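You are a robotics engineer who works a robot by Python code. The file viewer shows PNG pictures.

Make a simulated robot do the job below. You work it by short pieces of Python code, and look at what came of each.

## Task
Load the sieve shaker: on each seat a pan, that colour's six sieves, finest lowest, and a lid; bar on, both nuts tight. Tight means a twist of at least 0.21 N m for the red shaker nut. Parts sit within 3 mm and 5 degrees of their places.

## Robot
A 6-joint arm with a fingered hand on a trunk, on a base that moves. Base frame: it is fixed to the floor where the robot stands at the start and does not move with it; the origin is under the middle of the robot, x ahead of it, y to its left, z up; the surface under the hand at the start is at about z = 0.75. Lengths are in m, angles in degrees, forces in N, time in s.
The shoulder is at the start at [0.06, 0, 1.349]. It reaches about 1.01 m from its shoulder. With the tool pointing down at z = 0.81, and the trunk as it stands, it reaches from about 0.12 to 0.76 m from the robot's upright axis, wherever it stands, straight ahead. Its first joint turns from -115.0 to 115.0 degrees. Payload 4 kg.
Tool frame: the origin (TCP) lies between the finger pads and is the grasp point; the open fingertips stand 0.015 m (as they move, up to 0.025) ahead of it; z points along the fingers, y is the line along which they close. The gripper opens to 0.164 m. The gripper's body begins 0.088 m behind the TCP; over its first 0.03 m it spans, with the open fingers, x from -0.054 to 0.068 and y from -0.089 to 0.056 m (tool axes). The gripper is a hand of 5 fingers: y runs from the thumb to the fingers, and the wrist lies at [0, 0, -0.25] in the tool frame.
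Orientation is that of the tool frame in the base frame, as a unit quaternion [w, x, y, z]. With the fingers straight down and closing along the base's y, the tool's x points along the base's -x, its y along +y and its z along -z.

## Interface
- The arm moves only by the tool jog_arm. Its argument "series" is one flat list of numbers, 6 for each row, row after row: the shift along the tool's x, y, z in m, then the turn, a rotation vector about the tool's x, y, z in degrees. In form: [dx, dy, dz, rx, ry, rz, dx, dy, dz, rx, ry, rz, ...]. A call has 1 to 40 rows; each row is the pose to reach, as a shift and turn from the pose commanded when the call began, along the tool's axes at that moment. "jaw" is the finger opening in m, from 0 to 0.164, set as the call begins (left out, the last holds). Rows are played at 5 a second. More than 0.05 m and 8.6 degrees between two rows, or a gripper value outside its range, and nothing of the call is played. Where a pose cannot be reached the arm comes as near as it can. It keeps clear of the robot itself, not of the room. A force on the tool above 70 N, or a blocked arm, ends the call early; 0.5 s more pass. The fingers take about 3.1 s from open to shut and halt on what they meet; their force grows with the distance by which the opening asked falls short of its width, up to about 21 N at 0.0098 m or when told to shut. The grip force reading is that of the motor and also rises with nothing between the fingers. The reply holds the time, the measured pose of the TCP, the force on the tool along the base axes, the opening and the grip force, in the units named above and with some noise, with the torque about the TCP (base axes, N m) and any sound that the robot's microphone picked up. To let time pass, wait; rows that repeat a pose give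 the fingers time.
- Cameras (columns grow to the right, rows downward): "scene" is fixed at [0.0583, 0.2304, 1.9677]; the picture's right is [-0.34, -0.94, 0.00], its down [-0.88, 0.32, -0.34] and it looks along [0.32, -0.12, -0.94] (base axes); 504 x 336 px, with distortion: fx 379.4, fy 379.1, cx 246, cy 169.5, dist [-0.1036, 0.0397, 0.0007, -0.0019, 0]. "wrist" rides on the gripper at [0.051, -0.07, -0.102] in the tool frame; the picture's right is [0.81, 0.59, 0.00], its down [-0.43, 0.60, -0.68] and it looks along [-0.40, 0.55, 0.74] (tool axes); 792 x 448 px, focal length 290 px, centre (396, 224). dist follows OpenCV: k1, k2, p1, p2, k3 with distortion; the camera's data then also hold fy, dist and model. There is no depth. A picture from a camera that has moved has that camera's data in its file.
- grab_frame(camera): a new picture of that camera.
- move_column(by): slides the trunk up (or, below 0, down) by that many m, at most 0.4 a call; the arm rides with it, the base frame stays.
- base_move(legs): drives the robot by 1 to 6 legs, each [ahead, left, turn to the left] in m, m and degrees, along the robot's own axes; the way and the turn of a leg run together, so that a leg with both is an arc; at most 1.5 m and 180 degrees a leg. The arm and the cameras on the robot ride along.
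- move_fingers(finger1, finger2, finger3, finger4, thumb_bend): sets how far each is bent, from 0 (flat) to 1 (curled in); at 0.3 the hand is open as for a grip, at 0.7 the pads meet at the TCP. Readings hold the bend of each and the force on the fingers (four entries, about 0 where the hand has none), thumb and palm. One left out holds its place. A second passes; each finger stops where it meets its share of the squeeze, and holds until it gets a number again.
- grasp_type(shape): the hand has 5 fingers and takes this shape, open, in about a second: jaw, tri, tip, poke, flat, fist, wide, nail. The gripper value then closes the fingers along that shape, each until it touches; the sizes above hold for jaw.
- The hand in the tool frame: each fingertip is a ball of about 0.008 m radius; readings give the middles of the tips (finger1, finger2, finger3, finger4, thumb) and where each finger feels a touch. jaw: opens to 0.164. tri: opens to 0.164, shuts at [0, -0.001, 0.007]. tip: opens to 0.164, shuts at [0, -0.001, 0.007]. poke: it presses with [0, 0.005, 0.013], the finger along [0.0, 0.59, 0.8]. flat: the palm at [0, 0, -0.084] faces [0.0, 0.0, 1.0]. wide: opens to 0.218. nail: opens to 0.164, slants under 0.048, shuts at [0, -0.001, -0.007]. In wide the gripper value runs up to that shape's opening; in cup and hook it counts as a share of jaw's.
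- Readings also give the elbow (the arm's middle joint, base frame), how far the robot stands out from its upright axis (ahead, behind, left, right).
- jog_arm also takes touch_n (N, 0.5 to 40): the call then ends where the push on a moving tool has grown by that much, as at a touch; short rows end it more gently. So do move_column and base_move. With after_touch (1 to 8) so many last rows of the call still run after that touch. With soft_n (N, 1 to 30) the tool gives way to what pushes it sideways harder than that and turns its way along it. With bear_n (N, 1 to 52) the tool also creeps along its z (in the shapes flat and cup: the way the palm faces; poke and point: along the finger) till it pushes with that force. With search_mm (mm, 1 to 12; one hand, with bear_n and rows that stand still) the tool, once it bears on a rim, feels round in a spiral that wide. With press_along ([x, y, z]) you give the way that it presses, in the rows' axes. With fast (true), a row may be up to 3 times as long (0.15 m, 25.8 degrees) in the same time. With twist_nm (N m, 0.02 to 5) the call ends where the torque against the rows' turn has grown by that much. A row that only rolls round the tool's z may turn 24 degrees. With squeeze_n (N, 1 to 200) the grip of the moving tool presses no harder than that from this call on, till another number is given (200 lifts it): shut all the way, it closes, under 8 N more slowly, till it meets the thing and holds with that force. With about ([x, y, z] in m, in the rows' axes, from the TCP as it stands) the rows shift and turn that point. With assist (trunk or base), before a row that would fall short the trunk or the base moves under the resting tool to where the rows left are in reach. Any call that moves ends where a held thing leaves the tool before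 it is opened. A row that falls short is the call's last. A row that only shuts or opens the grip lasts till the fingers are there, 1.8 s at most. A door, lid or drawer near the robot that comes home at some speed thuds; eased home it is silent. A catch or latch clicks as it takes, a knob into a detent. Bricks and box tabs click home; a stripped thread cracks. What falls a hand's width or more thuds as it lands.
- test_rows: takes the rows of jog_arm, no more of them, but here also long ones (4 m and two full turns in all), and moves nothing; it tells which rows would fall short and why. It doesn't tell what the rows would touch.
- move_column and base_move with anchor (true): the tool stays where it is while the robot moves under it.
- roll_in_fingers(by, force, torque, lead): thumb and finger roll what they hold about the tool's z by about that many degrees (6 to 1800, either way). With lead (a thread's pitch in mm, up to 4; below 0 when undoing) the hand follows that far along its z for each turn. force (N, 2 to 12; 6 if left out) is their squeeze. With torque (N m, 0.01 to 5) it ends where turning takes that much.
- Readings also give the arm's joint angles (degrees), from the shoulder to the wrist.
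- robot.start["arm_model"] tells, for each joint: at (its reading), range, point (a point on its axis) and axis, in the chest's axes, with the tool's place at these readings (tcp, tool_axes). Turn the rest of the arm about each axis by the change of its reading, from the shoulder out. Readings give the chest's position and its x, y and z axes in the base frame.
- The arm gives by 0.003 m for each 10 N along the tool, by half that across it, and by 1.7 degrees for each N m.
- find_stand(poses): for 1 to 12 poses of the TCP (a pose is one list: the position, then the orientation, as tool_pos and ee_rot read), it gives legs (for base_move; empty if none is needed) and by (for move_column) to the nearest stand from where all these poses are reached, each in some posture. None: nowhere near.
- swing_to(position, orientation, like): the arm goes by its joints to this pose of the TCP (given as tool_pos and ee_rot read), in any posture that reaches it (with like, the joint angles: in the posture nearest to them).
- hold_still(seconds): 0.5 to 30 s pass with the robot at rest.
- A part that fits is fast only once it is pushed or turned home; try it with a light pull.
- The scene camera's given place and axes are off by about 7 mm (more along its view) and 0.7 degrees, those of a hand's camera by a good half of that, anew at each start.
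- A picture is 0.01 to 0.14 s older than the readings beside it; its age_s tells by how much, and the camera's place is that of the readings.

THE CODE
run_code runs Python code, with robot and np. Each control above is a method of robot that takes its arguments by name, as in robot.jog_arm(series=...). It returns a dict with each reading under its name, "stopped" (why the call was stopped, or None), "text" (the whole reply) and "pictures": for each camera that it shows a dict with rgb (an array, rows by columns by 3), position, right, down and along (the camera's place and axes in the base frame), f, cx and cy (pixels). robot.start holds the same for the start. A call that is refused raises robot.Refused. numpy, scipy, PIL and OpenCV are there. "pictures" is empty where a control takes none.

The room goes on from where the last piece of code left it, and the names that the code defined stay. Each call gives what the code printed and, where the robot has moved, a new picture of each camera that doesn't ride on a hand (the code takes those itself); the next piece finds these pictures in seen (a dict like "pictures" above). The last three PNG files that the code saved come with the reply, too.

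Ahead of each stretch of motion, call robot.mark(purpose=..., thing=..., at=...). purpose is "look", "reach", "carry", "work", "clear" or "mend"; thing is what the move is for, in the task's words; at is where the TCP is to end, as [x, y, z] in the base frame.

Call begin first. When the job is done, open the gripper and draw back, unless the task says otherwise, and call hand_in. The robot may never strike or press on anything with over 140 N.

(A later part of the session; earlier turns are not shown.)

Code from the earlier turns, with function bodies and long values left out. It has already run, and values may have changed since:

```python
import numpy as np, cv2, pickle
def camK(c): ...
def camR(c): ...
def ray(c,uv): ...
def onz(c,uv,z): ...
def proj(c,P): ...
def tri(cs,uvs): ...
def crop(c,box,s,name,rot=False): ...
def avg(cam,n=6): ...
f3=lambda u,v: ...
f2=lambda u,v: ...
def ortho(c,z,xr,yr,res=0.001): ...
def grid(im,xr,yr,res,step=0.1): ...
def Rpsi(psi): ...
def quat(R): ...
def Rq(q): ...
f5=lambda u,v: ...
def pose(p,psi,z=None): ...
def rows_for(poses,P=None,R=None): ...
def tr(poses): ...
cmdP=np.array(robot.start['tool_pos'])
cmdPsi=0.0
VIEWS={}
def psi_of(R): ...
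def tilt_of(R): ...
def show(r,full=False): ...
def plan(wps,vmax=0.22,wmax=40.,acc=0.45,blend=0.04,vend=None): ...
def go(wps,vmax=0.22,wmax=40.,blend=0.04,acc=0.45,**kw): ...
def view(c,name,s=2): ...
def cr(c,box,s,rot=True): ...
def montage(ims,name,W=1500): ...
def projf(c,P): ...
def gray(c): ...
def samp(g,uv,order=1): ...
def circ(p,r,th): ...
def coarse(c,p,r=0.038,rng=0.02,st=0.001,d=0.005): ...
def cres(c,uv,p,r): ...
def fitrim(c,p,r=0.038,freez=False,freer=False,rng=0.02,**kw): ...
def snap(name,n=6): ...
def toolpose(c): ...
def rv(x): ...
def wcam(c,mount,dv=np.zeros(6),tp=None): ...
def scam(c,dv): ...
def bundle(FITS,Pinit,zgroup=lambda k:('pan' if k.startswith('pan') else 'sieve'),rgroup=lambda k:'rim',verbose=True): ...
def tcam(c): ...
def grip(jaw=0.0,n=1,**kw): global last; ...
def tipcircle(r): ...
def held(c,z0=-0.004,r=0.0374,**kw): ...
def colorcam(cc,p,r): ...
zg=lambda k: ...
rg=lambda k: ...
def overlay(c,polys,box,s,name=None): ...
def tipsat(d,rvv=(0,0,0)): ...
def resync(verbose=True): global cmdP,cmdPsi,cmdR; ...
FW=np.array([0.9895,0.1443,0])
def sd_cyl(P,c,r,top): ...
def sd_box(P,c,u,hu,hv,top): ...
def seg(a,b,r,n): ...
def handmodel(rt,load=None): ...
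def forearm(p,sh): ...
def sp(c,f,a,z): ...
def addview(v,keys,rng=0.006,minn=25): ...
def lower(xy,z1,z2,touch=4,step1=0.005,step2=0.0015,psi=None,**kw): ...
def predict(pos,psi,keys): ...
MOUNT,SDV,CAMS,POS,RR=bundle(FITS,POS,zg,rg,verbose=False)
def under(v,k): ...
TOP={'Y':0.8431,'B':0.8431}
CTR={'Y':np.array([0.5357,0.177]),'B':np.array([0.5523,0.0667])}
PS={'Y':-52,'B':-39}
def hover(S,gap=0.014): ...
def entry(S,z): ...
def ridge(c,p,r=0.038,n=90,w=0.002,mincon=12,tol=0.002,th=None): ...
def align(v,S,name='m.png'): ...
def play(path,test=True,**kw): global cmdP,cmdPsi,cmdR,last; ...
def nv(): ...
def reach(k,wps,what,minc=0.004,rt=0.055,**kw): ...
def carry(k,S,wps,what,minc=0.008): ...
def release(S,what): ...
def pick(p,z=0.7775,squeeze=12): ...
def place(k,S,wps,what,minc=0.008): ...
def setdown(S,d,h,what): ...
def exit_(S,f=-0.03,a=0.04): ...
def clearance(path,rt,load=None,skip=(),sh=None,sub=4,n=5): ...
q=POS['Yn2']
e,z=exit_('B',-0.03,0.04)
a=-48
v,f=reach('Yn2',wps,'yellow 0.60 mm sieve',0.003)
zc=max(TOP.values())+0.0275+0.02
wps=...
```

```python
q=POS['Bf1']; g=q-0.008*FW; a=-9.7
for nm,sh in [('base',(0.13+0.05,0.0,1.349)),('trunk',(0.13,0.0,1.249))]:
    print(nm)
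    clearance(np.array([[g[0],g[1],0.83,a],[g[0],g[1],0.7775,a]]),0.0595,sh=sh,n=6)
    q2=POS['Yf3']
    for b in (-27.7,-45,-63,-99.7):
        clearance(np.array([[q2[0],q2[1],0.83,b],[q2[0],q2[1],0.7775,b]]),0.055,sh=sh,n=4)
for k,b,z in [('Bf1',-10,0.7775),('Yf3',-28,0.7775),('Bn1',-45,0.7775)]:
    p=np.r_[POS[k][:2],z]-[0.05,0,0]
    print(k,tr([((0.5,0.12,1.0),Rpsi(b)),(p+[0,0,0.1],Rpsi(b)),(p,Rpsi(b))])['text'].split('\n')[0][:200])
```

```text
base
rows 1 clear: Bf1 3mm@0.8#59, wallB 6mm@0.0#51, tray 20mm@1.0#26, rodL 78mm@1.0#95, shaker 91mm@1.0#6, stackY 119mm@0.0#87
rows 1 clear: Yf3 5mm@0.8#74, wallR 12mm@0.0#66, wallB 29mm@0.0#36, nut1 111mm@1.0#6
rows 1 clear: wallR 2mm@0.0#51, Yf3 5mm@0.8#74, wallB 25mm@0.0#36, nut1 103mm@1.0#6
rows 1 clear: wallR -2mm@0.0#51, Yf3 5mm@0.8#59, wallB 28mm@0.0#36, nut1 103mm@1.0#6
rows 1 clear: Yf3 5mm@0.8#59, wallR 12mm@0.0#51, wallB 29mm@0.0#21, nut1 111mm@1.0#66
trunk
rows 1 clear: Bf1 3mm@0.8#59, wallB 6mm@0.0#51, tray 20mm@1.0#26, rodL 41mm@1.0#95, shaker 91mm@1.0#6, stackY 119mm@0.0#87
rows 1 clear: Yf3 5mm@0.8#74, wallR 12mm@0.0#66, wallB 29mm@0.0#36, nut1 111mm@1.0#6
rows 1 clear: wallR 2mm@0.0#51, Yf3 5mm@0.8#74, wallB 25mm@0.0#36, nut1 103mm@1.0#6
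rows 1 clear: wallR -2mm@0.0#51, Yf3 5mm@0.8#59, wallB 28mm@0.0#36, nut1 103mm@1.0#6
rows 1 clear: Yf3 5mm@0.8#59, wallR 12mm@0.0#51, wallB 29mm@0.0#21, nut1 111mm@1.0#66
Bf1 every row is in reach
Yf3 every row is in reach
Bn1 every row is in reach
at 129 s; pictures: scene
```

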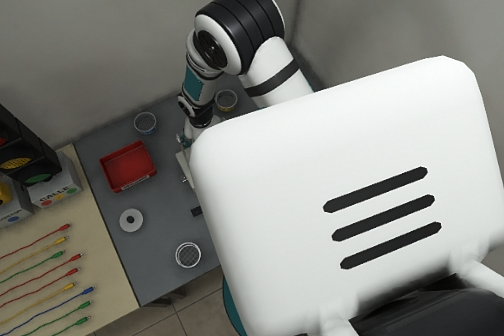

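```python
q=POS['Bf1']; a=-10; hv=q-0.022*FW
e,z=exit_('Y',0.035,0.035)
wps=e+[(0.68,0.21,z-0.015,-38,0.07),(hv[0],hv[1],0.92,a)]
path=plan(wps); m=clearance(path,0.055); assert m>0.003
robot.mark(purpose='reach',thing='blue 4.75 mm sieve',at=[float(q[0]-0.007),float(q[1]),0.778])
r=play(path)
r=robot.move_column(by=-0.09); last=r; print(r['text']); resync()
v=nv(); c=snap(v); view(c,'w.png',1)
cc=wcam(c,MOUNT); f=fitrim(cc,q,r=0.0374,rng=0.006,freez=True); print(f['p'],f['p']-q,f['n'],f['rms'])
```

```text
rows 12 clear: stackY 4mm@0.0#44, rodL 11mm@0.0#20, stackB 12mm@0.0#59, wallB 21mm@12.0#36, rodR 81mm@3.0#51
t=131.9 stop None pos [0.7377 0.3443 0.9192] err mm [ 1.   0.8 -0.8] psi -9.87 tilt [0. 0.] F [0.8, -0.4, -0.3] M [0.0, 0.0, 0.01] w 0.094 ff 0.1 [0.0, 0.0, 0.0, 0.0, 0.0, 0.1]
clock: 133.5
tool_pos: [0.7367, 0.3437, 0.8309]
ee_rot: [0.0, 0.087, 0.996, 0.001]
contact_force: [0.3, -0.2, 0.4]
moment: [-0.01, 0.0, -0.01]
width: 0.094
finger_force: 0.0
shape: jaw
bend: [0.47, 0.47, 0.47, 0.47, 0.47]
finger forces: [0.0, 0.0, 0.1, 0.1, 0.0, 0.0]
fingertips: [[0.0516, -0.0164, 0.0071], [0.033, 0.0445, 0.0055], [-0.0316, 0.0439, 0.0067], [-0.0526, -0.0177, 0.007], [-0.0001, -0.0547, 0.0069]]
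joint angles: [-29.4, 77.1, 0.0, 50.7, 0.1, 51.9, -50.7]
elbow: [0.4348, 0.1743, 1.299]
trunk travel left (down, up): [-0.787, 0.203]
robot x, y, heading: [0.0708, 0.0031, 0.0]
stands out: [0.748, 0.329, 0.425, 0.308]
chest position: [0.0706, 0.0026, 1.2582]
chest axes: [[1.0, 0.0001, -0.002], [-0.0001, 1.0, -0.0022], [0.002, 0.0022, 1.0]]
resync d mm [ -0.23   0.14 -89.95] dpsi -0.01 tilt [0.02 0.01] rms 0.25
[0.7589 0.3466 0.7828] [ 0.0004 -0.0001 -0.0005] 90 0.09807490821869219
at 134 s; pictures: scene, w.png
```

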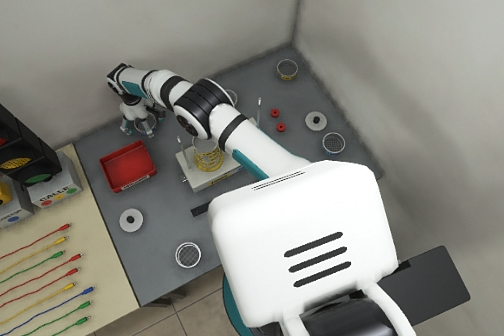

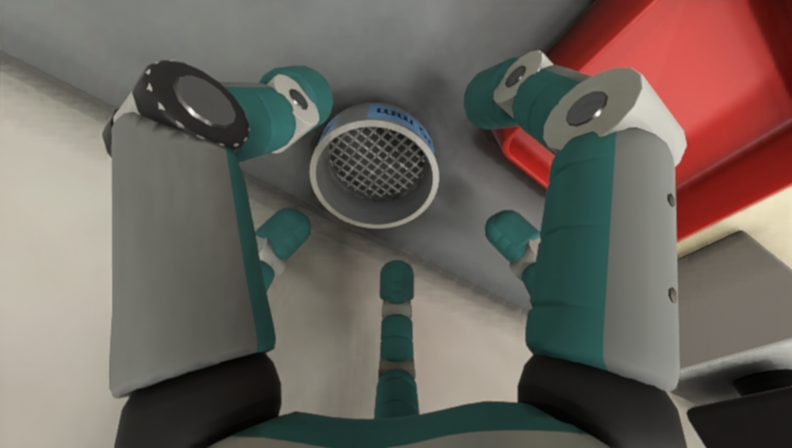

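```python
g=f['p']-0.007*FW
path=plan([(g[0],g[1],0.812,a,0.012),(g[0],g[1],0.7775,a)],vmax=0.05); m=clearance(path,0.06); assert m>0.002
r=play(path,jaw=0.104,touch_n=6); resync()
assert not r['stopped']
r=grip(0.0,squeeze_n=12); resync(); print(tipcircle(r),r['fingertips'])
v=nv(); c=snap(v); view(c,'w.png',1); tc=tcam(c); h=fitrim(tc,[0,0,-0.005],r=0.0374,freez=True,rng=0.01); print(h['p'],h['n'],h['rms'])
```

```text
rows 7 clear: wallB 4mm@5.0#36, Bf1 4mm@5.2#59, tray 21mm@7.0#26, rodL 40mm@7.0#95, shaker 92mm@7.0#6
t=136.4 stop None pos [0.7516 0.3465 0.777 ] err mm [-0.4  0.9 -0.5] psi -9.98 tilt [0.01 0.11] F [0.7, 0.6, 0.0] M [0.01, 0.0, -0.04] w 0.1041 ff 0.1 [0.0, 0.0, 0.1, 0.0, 0.0, 0.0]
resync d mm [-0.1   0.03 -0.  ] dpsi 0.00 tilt [-0. -0.] rms 0.28
t=138.7 stop None pos [0.7516 0.3463 0.7773] err mm [-0.3  0.7 -0.2] psi -9.98 tilt [0.01 0.11] F [0.0, -0.5, 0.4] M [0.03, 0.03, 0.01] w 0.0698 ff 11.9 [10.0, 10.3, 11.1, 10.1, 11.4, 0.1]
resync d mm [ 0.01 -0.04  0.05] dpsi -0.01 tilt [-0.03  0.01] rms 0.27
(array([-0.0006,  0.0012,  0.044 ]), array([-0.0001,  0.0003, -0.0003,  0.0002, -0.0001])) [[0.0409, -0.013, 0.006], [0.0267, 0.036, 0.0062], [-0.0251, 0.0373, 0.0067], [-0.0421, -0.0141, 0.006], [0.0007, -0.0427, 0.0065]]
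[-0.0002  0.0016 -0.0058] 90 0.18594040408347473
at 139 s; pictures: scene, w.png
```

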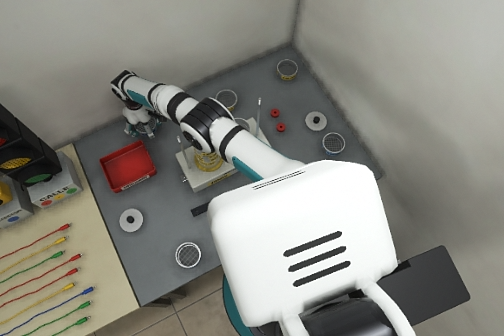

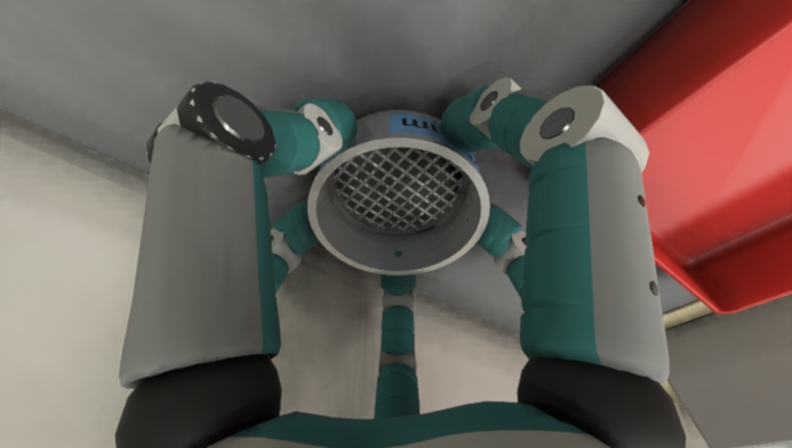

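```python
zc=max(TOP.values())+0.0275+0.015
wps=[(cmdP[0]-0.025,cmdP[1]-0.01,0.89,cmdPsi,0.06),sp(CTR['B'],0.15,0.07,zc)+(-30,0.08),sp(CTR['B'],0.02,0.028,zc-0.002)+(PS['B'],0.03),sp(CTR['B'],0,0,hover('B'))+(PS['B'],)]
place('Bf1','B',wps,'blue 4.75 mm sieve onto the blue stack',0.007)
```

```text
rows 14 clear: wallB 8mm@0.0#36, stackB 11mm@14.0#136, stackY 12mm@11.2#138, rodR 14mm@14.0#50, tray 17mm@2.0#138
t=142.7 stop None pos [0.554  0.0693 0.9638] err mm [1.1 2.  0.6] psi -38.90 tilt [-0.29 -0.14] F [0.2, -0.6, -0.7] M [-0.02, 0.01, -0.02] w 0.0695 ff 11.9 [9.7, 10.9, 12.1, 10.9, 10.6, 0.1]
held [-0.0005  0.0019 -0.0057] 83 0.24 centre [0.5557 0.0694 0.969 ]
arc [0.5523 0.0662 0.9217] 38 0.25 vs known [-0.5 -1.1]
shift mm [-3.3 -3.2]
hover err [1.5 1.6] cmd shift [-2.8 -2.3]
t=145.7 stop stopped in row 12: the force on the tool changed by as much as was asked; the commanded pose now lies on the row's line, as far along as the tool got pos [0.5504 0.0655 0.9413] err mm [0.3 0.5 3.9] psi -38.90 tilt [-0.15 -0.07] F [0.4, -0.2, 0.0] M [0.03, -0.08, 0.02] w 0.0695 ff 12.0 [10.1, 12.4, 12.4, 11.3, 10.3, 0.1]
resync d mm [ 0.09 -0.12  3.44] dpsi 0.01 tilt [-0.   -0.02] rms 0.27
expected 0.9419 got 0.9411
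t=147.2 stop None pos [0.5503 0.0647 0.9419] err mm [ 0.1 -0.2  1. ] psi -38.90 tilt [-0.29 -0.14] F [0.4, 0.0, 0.0] M [-0.02, 0.0, -0.02] w 0.0935 ff 0.0 [0.1, 0.0, 0.0, 0.1, 0.0, 0.1]
resync d mm [-0.06  0.03 -0.03] dpsi 0.00 tilt [-0.01 -0.  ] rms 0.27
placed rim [0.5514 0.0663 0.9477] rise 0.0260 off mm [-1.5 -1. ] 73 0.26
at 147 s; pictures: scene, m.png, p.png
```

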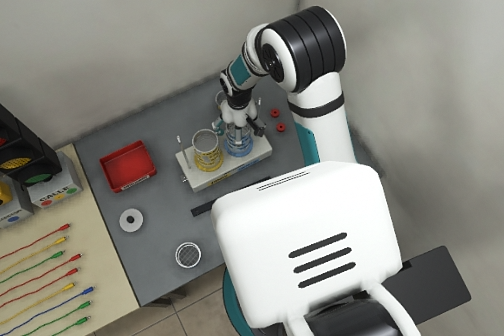

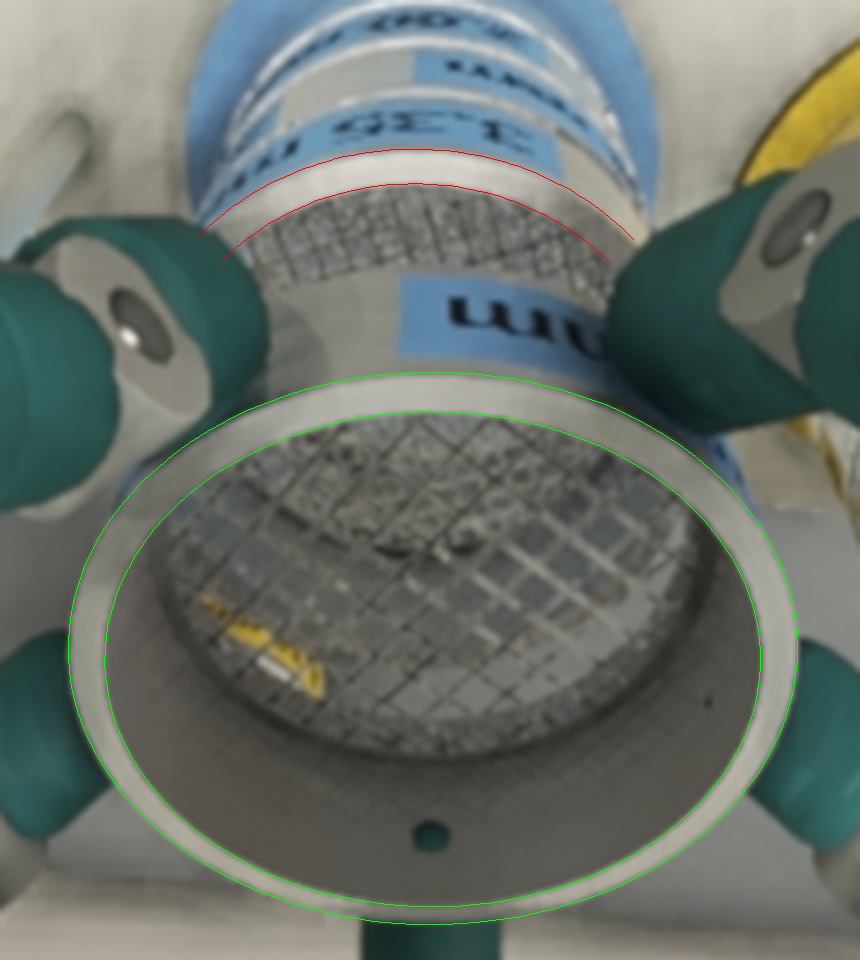

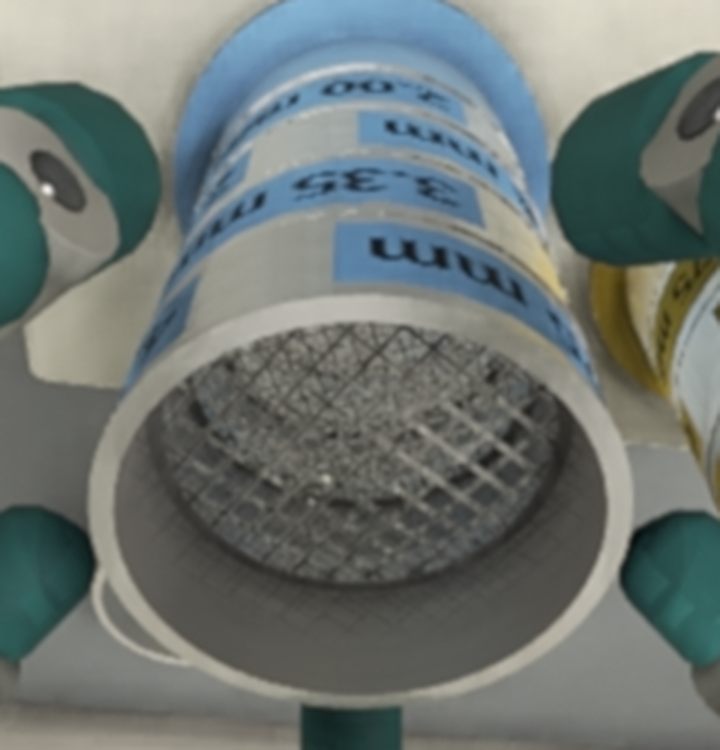

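```python
q=POS['Yf3']; e,z=exit_('B',0.035,0.035); a=-28
wps=e+[(0.69,0.04,z-0.005,-34,0.07),(q[0]-0.015,q[1]+0.04,0.885,a,0.05),(q[0],q[1],0.825,a)]
v,f=reach('Yf3',wps,'yellow 0.85 mm sieve',0.003)
assert f['n']>50 and np.linalg.norm(f['p']-POS['Yf3'])<0.004
r=pick(f['p'])
zc=max(TOP.values())+0.0275+0.02
wps=[(cmdP[0]-0.015,cmdP[1]+0.025,0.89,cmdPsi,0.06),sp(CTR['Y'],0.15,-0.08,zc)+(-44,0.08),sp(CTR['Y'],0.015,-0.035,zc)+(PS['Y'],0.03),sp(CTR['Y'],0,0,hover('Y'))+(PS['Y'],)]
place('Yf3','Y',wps,'yellow 0.85 mm sieve onto the yellow stack',0.007)
```

```text
rows 16 clear: stackB 4mm@0.0#44, stackY 6mm@0.0#26, rodR 10mm@0.0#75, wallR 12mm@16.0#51, Yf3 28mm@16.0#74
t=150.8 stop None pos [ 0.8006 -0.2173  0.825 ] err mm [ 0.4 -0.2  0. ] psi -28.02 tilt [0. 0.] F [0.6, 0.2, -0.4] M [0.0, -0.04, 0.01] w 0.0935 ff 0.0 [0.0, 0.0, 0.0, 0.1, 0.1, 0.0]
under Yf3 [ 0.7997 -0.2169  0.7829] d [-0.5  0.2 -0.4] 90 0.11
t=152.6 stop None pos [ 0.7999 -0.2175  0.7767] err mm [ 0.2 -0.6 -0.8] psi -28.02 tilt [0. 0.] F [-0.1, 0.2, 0.4] M [0.01, 0.03, 0.04] w 0.0935 ff 0.0 [0.0, 0.1, 0.0, 0.0, 0.1, 0.1]
resync d mm [ 0.13 -0.04  0.11] dpsi 0.04 tilt [-0.02 -0.01] rms 0.28
t=153.9 stop None pos [ 0.7998 -0.2175  0.7766] err mm [-0.1 -0.6 -1. ] psi -28.02 tilt [0. 0.] F [0.1, -1.0, -0.6] M [0.02, -0.05, -0.02] w 0.0712 ff 11.8 [4.2, 4.4, 4.7, 4.4, 5.0, 0.0]
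resync d mm [-0.15  0.05 -0.05] dpsi -0.04 tilt [0.   0.01] rms 0.27
tips [0.0007 0.0005 0.0443]
rows 17 clear: stackY 11mm@17.0#136, rodL 12mm@17.0#20, wallR 15mm@0.0#51, stackB 17mm@14.2#151, wallB 32mm@0.0#36
t=158.4 stop None pos [0.5372 0.1771 0.987 ] err mm [ 1.3  0.1 -2. ] psi -51.70 tilt [-0.15 -0.05] F [-0.3, 0.1, -0.6] M [0.03, 0.0, 0.02] w 0.0712 ff 11.7 [10.2, 10.0, 12.1, 11.2, 10.6, 0.0]
held [ 0.0005  0.0012 -0.0073] 63 0.22 centre [0.5376 0.1783 0.9952]
arc [0.537  0.1785 0.9475] 31 0.44 vs known [1.1 1.5]
shift mm [-0.6  0.2]
hover err [ 0.5 -0.6] cmd shift [-0.6 -0.6]
t=161.3 stop stopped in row 12: the force on the tool changed by as much as was asked; the commanded pose now lies on the row's line, as far along as the tool got pos [0.5355 0.177  0.9654] err mm [0.2 0.7 3.8] psi -51.80 tilt [-0.15 -0.05] F [0.2, 0.0, 0.6] M [0.0, -0.05, -0.01] w 0.0712 ff 11.7 [10.7, 11.4, 12.3, 11.7, 10.8, 0.1]
resync d mm [-0.03 -0.04  3.4 ] dpsi 0.02 tilt [-0.    0.01] rms 0.26
expected 0.9661 got 0.9652
t=162.8 stop None pos [0.5357 0.1752 0.9657] err mm [ 0.5 -1.1  0.7] psi -51.80 tilt [-0.15 -0.05] F [-0.2, -0.3, 0.3] M [0.01, 0.02, 0.0] w 0.0933 ff 0.1 [0.0, 0.0, 0.0, 0.1, 0.1, 0.0]
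resync d mm [0.01 0.03 0.02] dpsi -0.00 tilt [0. 0.] rms 0.29
placed rim [0.5358 0.1777 0.9731] rise 0.0256 off mm [-0.1  0.7] 66 0.24
at 163 s; pictures: scene, w.png, m.png, p.png
```

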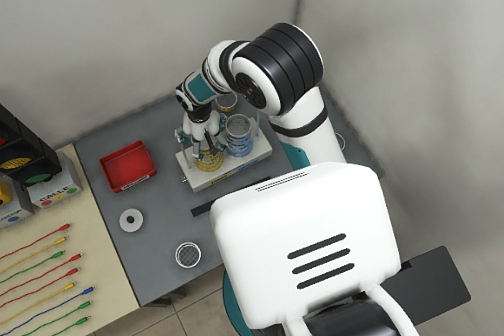

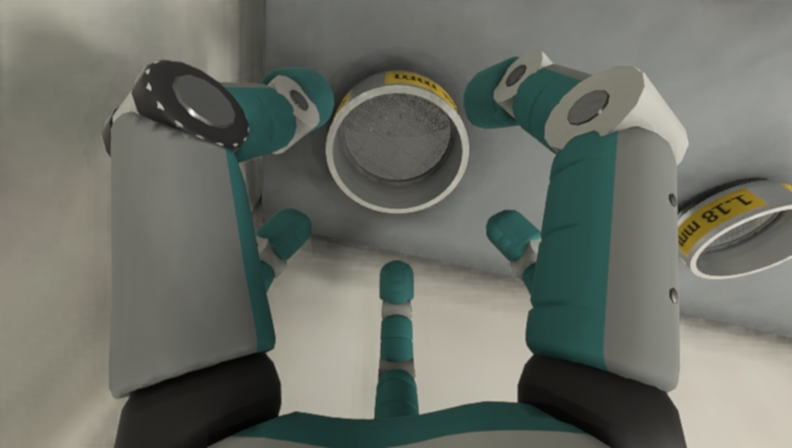

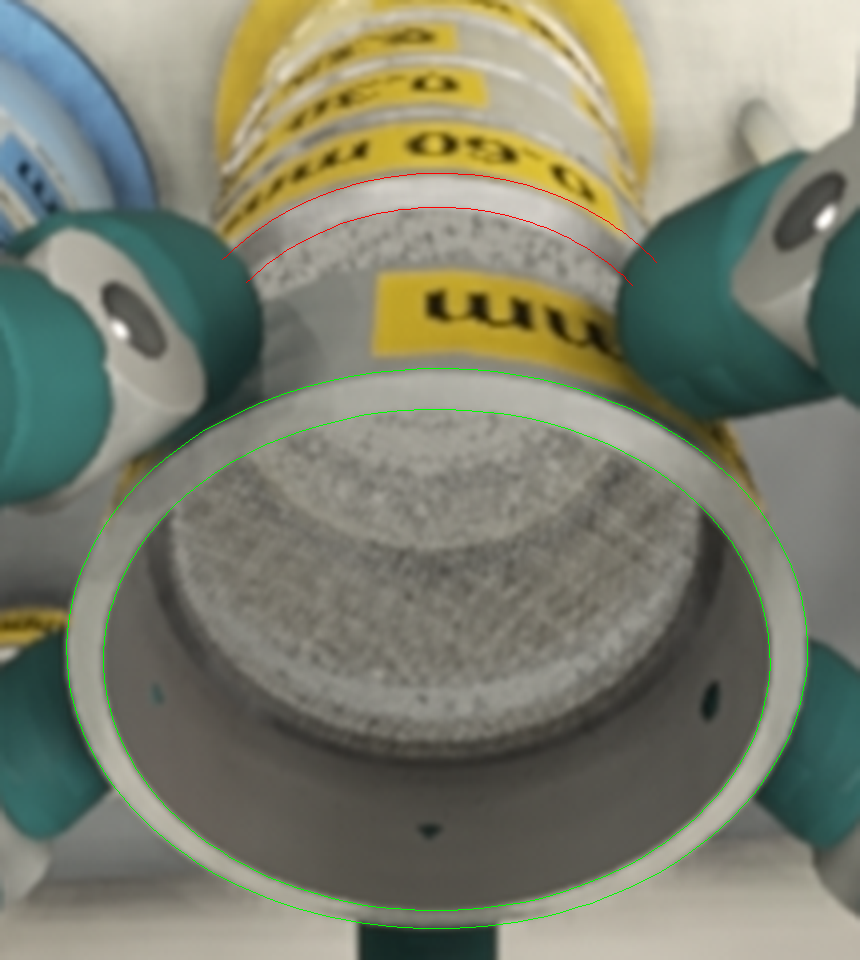

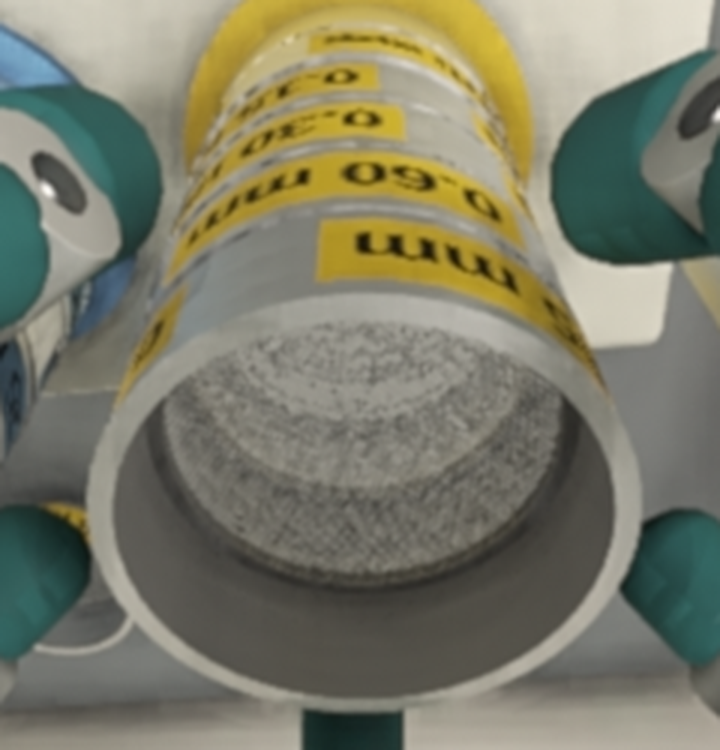

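```python
q=POS['Br1']; e,z=exit_('Y',-0.035,0.04); a=-33
wps=e+[(0.43,0.02,z-0.01,-45,0.08),(q[0]-0.003,q[1]+0.035,0.885,a,0.05),(q[0],q[1],0.825,a)]
v,f=reach('Br1',wps,'blue 6.30 mm sieve',0.003)
assert f['n']>50 and np.linalg.norm(f['p']-POS['Br1'])<0.004
r=pick(f['p'])
zc=max(TOP.values())+0.0275+0.015
wps=[(cmdP[0]-0.003,cmdP[1]+0.02,0.89,cmdPsi,0.06),sp(CTR['B'],-0.125,-0.03,zc-0.01)+(-37,0.07),sp(CTR['B'],-0.022,0.028,zc-0.002)+(PS['B'],0.03),sp(CTR['B'],0,0,hover('B'))+(PS['B'],)]
place('Br1','B',wps,'blue 6.30 mm sieve onto the blue stack',0.007)
```

```text
rows 16 clear: stackY 5mm@1.2#29, rodL 9mm@2.5#21, stackB 12mm@0.0#59, wallR 24mm@16.0#51, Br1 29mm@16.0#74
t=167.1 stop None pos [ 0.4562 -0.2516  0.8268] err mm [-0.2 -0.5  1.8] psi -32.88 tilt [0. 0.] F [0.1, 0.7, 0.0] M [-0.04, 0.04, -0.03] w 0.0939 ff 0.1 [0.1, 0.0, 0.0, 0.0, 0.0, 0.0]
under Br1 [ 0.4558 -0.2513  0.7827] d [-0.7 -0.2 -0.5] 89 0.11
t=168.3 stop None pos [ 0.4563 -0.2502  0.7786] err mm [0.5 1.1 1.1] psi -32.88 tilt [0.03 0.11] F [-0.1, 0.0, 0.1] M [-0.01, -0.01, 0.01] w 0.0939 ff 0.2 [0.1, 0.1, 0.1, 0.0, 0.0, 0.0]
resync d mm [-0.02 -0.02  0.1 ] dpsi -0.03 tilt [ 0.02 -0.  ] rms 0.26
t=169.6 stop None pos [ 0.4561 -0.25    0.7787] err mm [0.3 1.3 1.1] psi -32.88 tilt [0. 0.] F [-0.5, -0.1, 1.0] M [-0.01, -0.03, 0.0] w 0.0719 ff 11.9 [4.0, 4.6, 5.2, 4.4, 5.0, 0.0]
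resync d mm [-0.01  0.06 -0.02] dpsi 0.02 tilt [-0.    0.01] rms 0.24
tips [0.0003 0.0001 0.0443]
rows 16 clear: rodR 10mm@13.5#51, stackB 11mm@16.0#136, lidR 13mm@0.0#41, stackY 16mm@14.0#29, wallR 28mm@0.0#51
t=174.1 stop None pos [0.5523 0.0665 0.99  ] err mm [ 0.2 -0.3  0.8] psi -38.79 tilt [-0.18  0.18] F [0.3, 0.3, -0.6] M [0.01, 0.0, 0.03] w 0.071 ff 12.3 [9.6, 10.2, 11.0, 10.4, 10.3, 0.1]
held [ 0.0004  0.0005 -0.0046] 79 0.16 centre [0.5523 0.0671 0.9944]
arc [0.5515 0.0656 0.9477] 31 0.23 vs known [-0.6 -1.2]
shift mm [-0.9 -1.5]
hover err [0.7 0.5] cmd shift [-0.2 -0.8]
t=177.0 stop stopped in row 12: the force on the tool changed by as much as was asked; the commanded pose now lies on the row's line, as far along as the tool got pos [0.5529 0.0669 0.9692] err mm [1.  1.  4.7] psi -38.79 tilt [-0.18  0.18] F [0.4, 0.3, -0.3] M [-0.01, 0.02, 0.03] w 0.0714 ff 12.3 [9.9, 11.3, 11.3, 11.1, 10.3, 0.0]
resync d mm [0.09 0.07 3.37] dpsi 0.01 tilt [-0. -0.] rms 0.27
expected 0.9690 got 0.9685
t=178.3 stop None pos [0.5526 0.0668 0.969 ] err mm [0.7 0.8 1.1] psi -38.79 tilt [-0.18  0.18] F [0.3, -0.8, 0.3] M [-0.01, 0.0, -0.01] w 0.0931 ff 0.0 [0.0, 0.0, 0.0, 0.0, 0.1, 0.1]
resync d mm [ 0.07 -0.03  0.07] dpsi -0.00 tilt [-0.01  0.  ] rms 0.27
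placed rim [0.5532 0.067  0.9735] rise 0.0258 off mm [1.1 0.2] 76 0.22
at 178 s; pictures: scene, w.png, m.png, p.png
```

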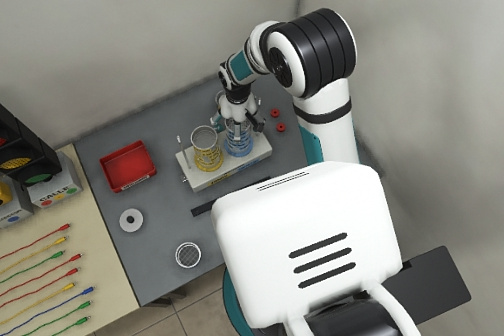

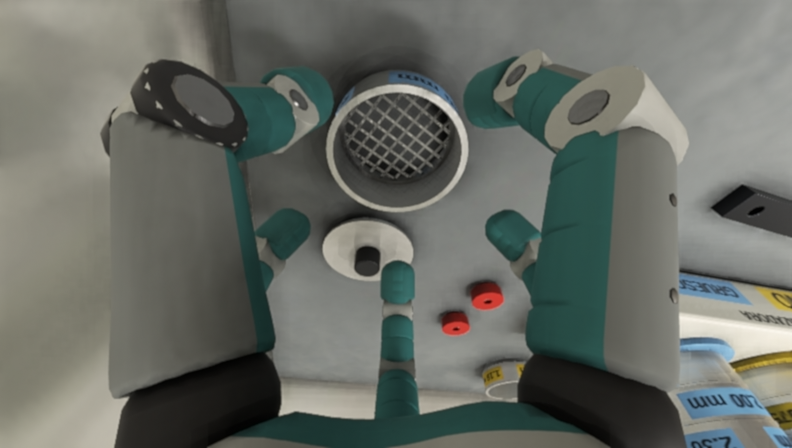

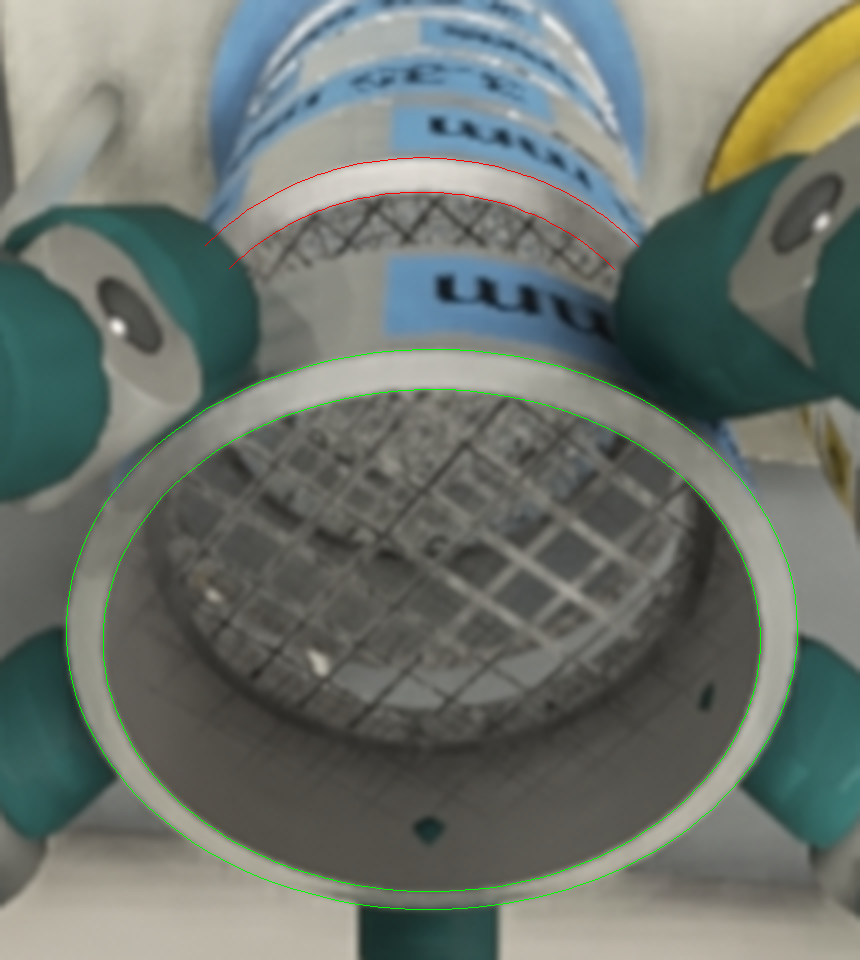

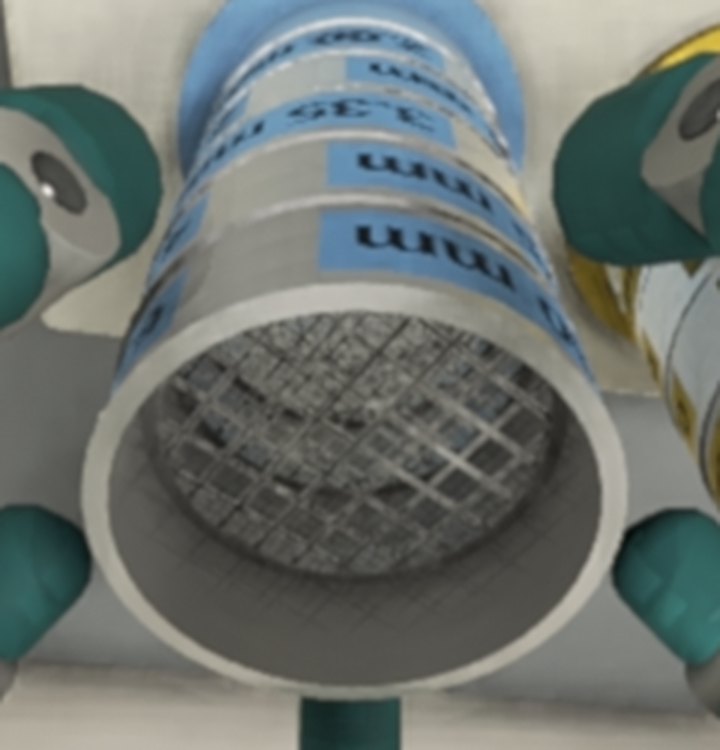

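```python
q=POS['Yf1']; e,z=exit_('B',0.04,0.035); a=-45
wps=e+[(q[0]-0.02,q[1]+0.02,z-0.015,-43,0.07),(q[0],q[1],0.825,a)]
clearance(np.array([[q[0],q[1],0.825,a],[q[0],q[1],0.7775,a]]),0.055)
v,f=reach('Yf1',wps,'yellow 1.18 mm sieve',0.003)
assert f['n']>50 and np.linalg.norm(f['p']-POS['Yf1'])<0.004
assert clearance(np.array([[q[0],q[1],0.825,a],[q[0],q[1],0.7775,a]]),0.055,skip=('Yf1',))>0.015
r=pick(f['p'])
zc=max(TOP.values())+0.0275+0.02
wps=[(cmdP[0]-0.02,cmdP[1]+0.03,zc-0.01,cmdPsi,0.07),sp(CTR['Y'],0.09,-0.05,zc+0.003)+(-50,0.05),sp(CTR['Y'],0.015,-0.033,zc)+(PS['Y'],0.03),sp(CTR['Y'],0,0,hover('Y'))+(PS['Y'],)]
place('Yf1','Y',wps,'yellow 1.18 mm sieve onto the yellow stack',0.007)
```

```text
rows 1 clear: Yf1 5mm@0.8#59, wallB 38mm@0.0#36, stackB 49mm@0.0#87, shaker 52mm@1.0#6, rodR 72mm@1.0#93
rows 13 clear: stackB 6mm@0.0#29, stackY 6mm@0.0#26, rodR 13mm@0.0#49, Yf1 28mm@13.0#59, wallB 38mm@13.0#36
t=181.3 stop None pos [0.7498 0.0439 0.8225] err mm [ 0.8 -0.7 -2.5] psi -45.18 tilt [-0.19 -0.17] F [0.0, -0.8, -0.2] M [-0.01, -0.06, -0.01] w 0.0933 ff 0.0 [0.0, 0.1, 0.0, 0.0, 0.1, 0.1]
under Yf1 [0.7495 0.0451 0.7834] d [0.5 0.5 0.2] 88 0.16
rows 1 clear: wallB 38mm@0.0#36, stackB 49mm@0.0#87, shaker 52mm@1.0#6, rodR 73mm@1.0#93, nut1 99mm@1.0#66
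t=182.5 stop None pos [0.7485 0.0443 0.7777] err mm [-1.  -0.8  0.2] psi -45.18 tilt [-0.09 -0.21] F [0.4, -0.3, -0.1] M [-0.03, 0.02, 0.02] w 0.0933 ff 0.0 [0.0, 0.0, 0.0, 0.0, 0.0, 0.0]
resync d mm [ 0.02  0.14 -0.06] dpsi 0.00 tilt [0.   0.02] rms 0.25
t=184.2 stop None pos [0.7484 0.0443 0.7775] err mm [-1.1 -1.   0.1] psi -45.18 tilt [-0.09 -0.21] F [-0.1, 0.0, -0.6] M [0.0, 0.02, -0.01] w 0.0718 ff 12.0 [10.1, 9.9, 11.6, 9.7, 11.2, 0.1]
resync d mm [ 0.02 -0.16  0.02] dpsi -0.00 tilt [-0.02 -0.  ] rms 0.25
tips [0.0002 0.0004 0.0438]
rows 14 clear: stackY 12mm@14.0#136, rodL 13mm@14.0#21, stackB 18mm@11.2#151, wallB 41mm@0.0#36, shaker 55mm@0.0#6
t=187.5 stop None pos [0.5357 0.1779 1.0137] err mm [-0.2  0.6 -1.1] psi -51.69 tilt [ 0.   -0.26] F [-1.4, -0.2, -0.8] M [0.01, 0.04, 0.01] w 0.0718 ff 12.0 [10.6, 9.9, 11.4, 10.4, 11.3, 0.0]
held [ 0.0006  0.0004 -0.0058] 63 0.27 centre [0.536  0.1783 1.0202]
arc [0.536  0.1781 0.9733] 40 0.25 vs known [0.1 0.8]
shift mm [-0.1 -0.2]
hover err [ 0.2 -0.2] cmd shift [-0.1 -0.8]
t=190.3 stop stopped in row 11: the force on the tool changed by as much as was asked; the commanded pose now lies on the row's line, as far along as the tool got pos [0.5353 0.179  0.9929] err mm [-0.5  2.5  3.9] psi -51.70 tilt [-0.1  -0.21] F [0.0, 0.4, 0.2] M [-0.01, 0.07, 0.0] w 0.0717 ff 12.2 [10.9, 10.5, 11.4, 11.1, 11.8, 0.1]
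resync d mm [-0.02 -0.01  4.44] dpsi 0.02 tilt [-0.01  0.01] rms 0.26
expected 0.9935 got 0.9931
t=191.6 stop None pos [0.5352 0.1789 0.9925] err mm [-0.6  2.4 -0.9] psi -51.70 tilt [-0.05 -0.1 ] F [0.4, 0.1, 0.9] M [-0.01, -0.04, 0.02] w 0.0933 ff 0.1 [0.1, 0.0, 0.0, 0.0, 0.1, 0.1]
resync d mm [-0.11  0.   -0.01] dpsi -0.02 tilt [-0.01  0.01] rms 0.26
placed rim [0.5359 0.1782 0.9989] rise 0.0256 off mm [-0.   0.8] 63 0.26
at 192 s; pictures: scene, w.png, m.png, p.png
```

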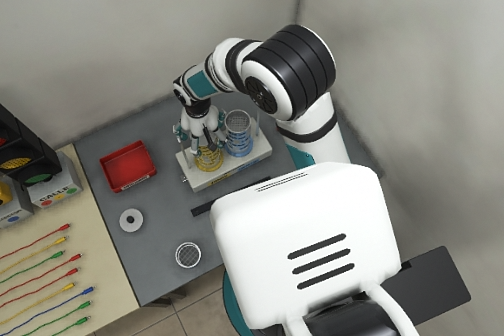

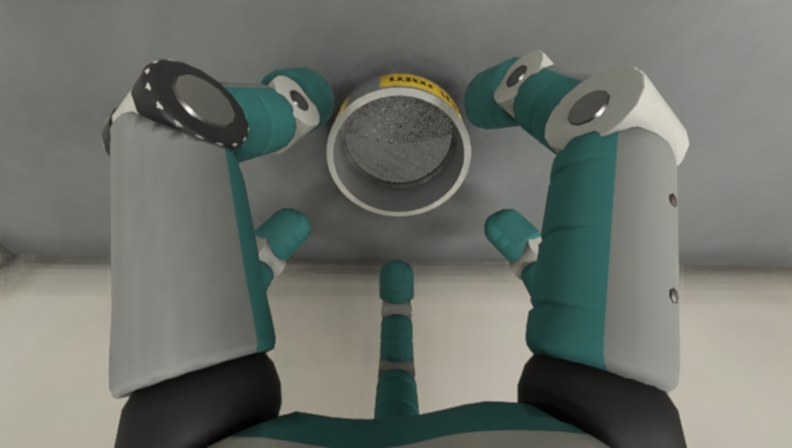

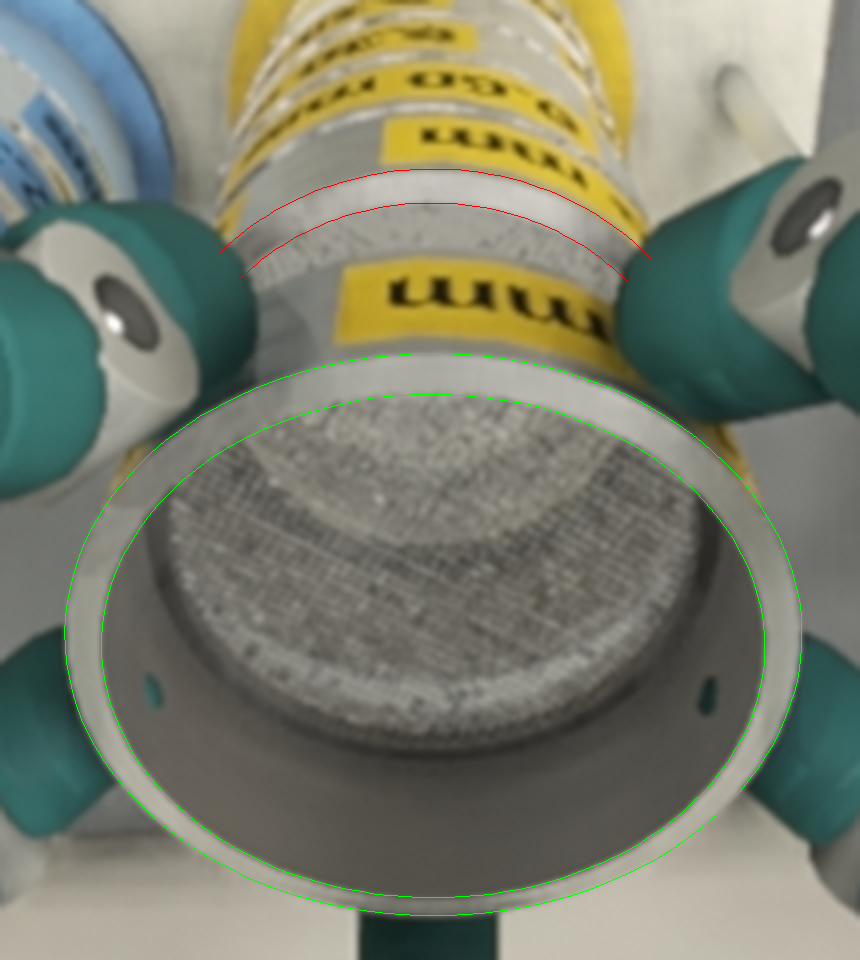

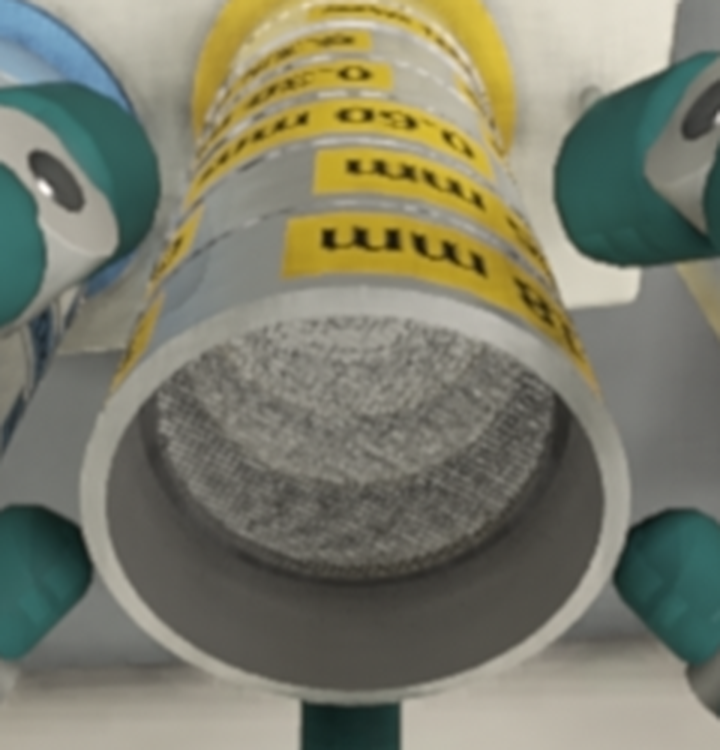

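```python
q=POS['Bn1']; e,z=exit_('Y',-0.035,0.035); a=-45
wps=e+[(0.41,0.22,z-0.03,-48,0.07),(q[0]+0.025,q[1]-0.005,0.865,a,0.04),(q[0],q[1],0.82,a)]
print(tr([(p,Rpsi(b)) for p,b in plan(wps+[(q[0],q[1],0.7775,a)])])['text'].split('\n')[0][:300])
v,f=reach('Bn1',wps,'blue 9.50 mm sieve',0.003)
assert f['n']>50 and np.linalg.norm(f['p']-POS['Bn1'])<0.004
r=pick(f['p'])
zc=max(TOP.values())+0.0275+0.015
wps=[(cmdP[0]+0.02,cmdP[1]-0.005,0.86,cmdPsi,0.05),sp(CTR['B'],-0.125,0.09,zc-0.005)+(-41,0.07),sp(CTR['B'],-0.022,0.028,zc-0.002)+(PS['B'],0.03),sp(CTR['B'],0,0,hover('B'))+(PS['B'],)]
place('Bn1','B',wps,'blue 9.50 mm sieve onto the blue stack',0.007)
```

```text
every row is in reach
rows 15 clear: stackY 5mm@0.0#29, rodL 12mm@0.0#19, stackB 13mm@0.0#59, Bn1 23mm@15.0#44, rodR 81mm@3.0#51
t=195.6 stop None pos [0.26   0.3387 0.822 ] err mm [-0.2  0.6  2. ] psi -44.92 tilt [-0.06  0.15] F [0.1, 0.7, 0.4] M [0.01, 0.02, 0.02] w 0.0936 ff 0.0 [0.1, 0.0, 0.1, 0.1, 0.1, 0.0]
under Bn1 [0.2599 0.339  0.7825] d [-0.4  0.8 -0.7] 89 0.09
t=196.9 stop None pos [0.2611 0.3386 0.777 ] err mm [ 1.2 -0.4 -0.5] psi -44.92 tilt [0.04 0.11] F [0.1, 0.0, -0.3] M [0.01, 0.0, 0.0] w 0.0936 ff 0.1 [0.0, 0.0, 0.0, 0.1, 0.0, 0.1]
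resync d mm [-0.11 -0.17  0.05] dpsi 0.02 tilt [0. 0.] rms 0.27
t=198.6 stop None pos [0.2611 0.3384 0.7767] err mm [ 1.3 -0.4 -0.8] psi -44.92 tilt [0.04 0.11] F [-0.2, 0.3, 0.4] M [0.0, -0.02, -0.02] w 0.0719 ff 11.7 [9.9, 10.5, 10.0, 10.2, 10.0, 0.0]
resync d mm [ 0.06  0.07 -0.06] dpsi 0.00 tilt [0.   0.01] rms 0.26
tips [ 0.0002 -0.      0.0439]
rows 16 clear: stackY 10mm@12.5#141, stackB 11mm@16.0#136, rodR 14mm@15.0#51, rodL 67mm@12.0#21, bar 85mm@2.2#147
t=202.3 stop None pos [0.5532 0.0665 1.0154] err mm [ 0.5 -0.4  0.3] psi -39.26 tilt [0. 0.] F [-0.7, -0.2, 0.1] M [-0.01, 0.01, 0.02] w 0.0717 ff 11.9 [10.2, 10.8, 10.8, 11.0, 9.7, 0.1]
held [ 0.0004  0.0008 -0.0066] 66 0.15 centre [0.5532 0.0678 1.0215]
arc [0.5522 0.0671 0.9736] 38 0.30 vs known [-0.5  0.2]
shift mm [-1.1 -0.6]
hover err [ 0.8 -0.2] cmd shift [-1. -1.]
t=205.1 stop stopped in row 12: the force on the tool changed by as much as was asked; the commanded pose now lies on the row's line, as far along as the tool got pos [0.5538 0.0668 0.9927] err mm [2.1 0.9 4.2] psi -39.26 tilt [ 0.11 -0.04] F [-0.2, -0.3, 0.2] M [-0.01, 0.0, -0.03] w 0.0717 ff 12.2 [10.8, 11.3, 11.8, 11.2, 9.9, 0.0]
resync d mm [-0.12 -0.03  3.67] dpsi -0.01 tilt [ 0.   -0.02] rms 0.27
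expected 0.9930 got 0.9925
t=207.0 stop None pos [0.5525 0.0668 0.9924] err mm [0.9 0.9 0.2] psi -39.26 tilt [ 0.11 -0.04] F [0.8, -0.4, -0.1] M [0.0, -0.05, -0.03] w 0.0935 ff 0.0 [0.1, 0.1, 0.0, 0.0, 0.0, 0.0]
resync d mm [ 0.04 -0.02  0.04] dpsi 0.02 tilt [ 0.02 -0.01] rms 0.28
placed rim [0.5534 0.0678 0.9987] rise 0.0251 off mm [0.7 0.9] 67 0.19
at 207 s; pictures: scene, w.png, m.png, p.png
```

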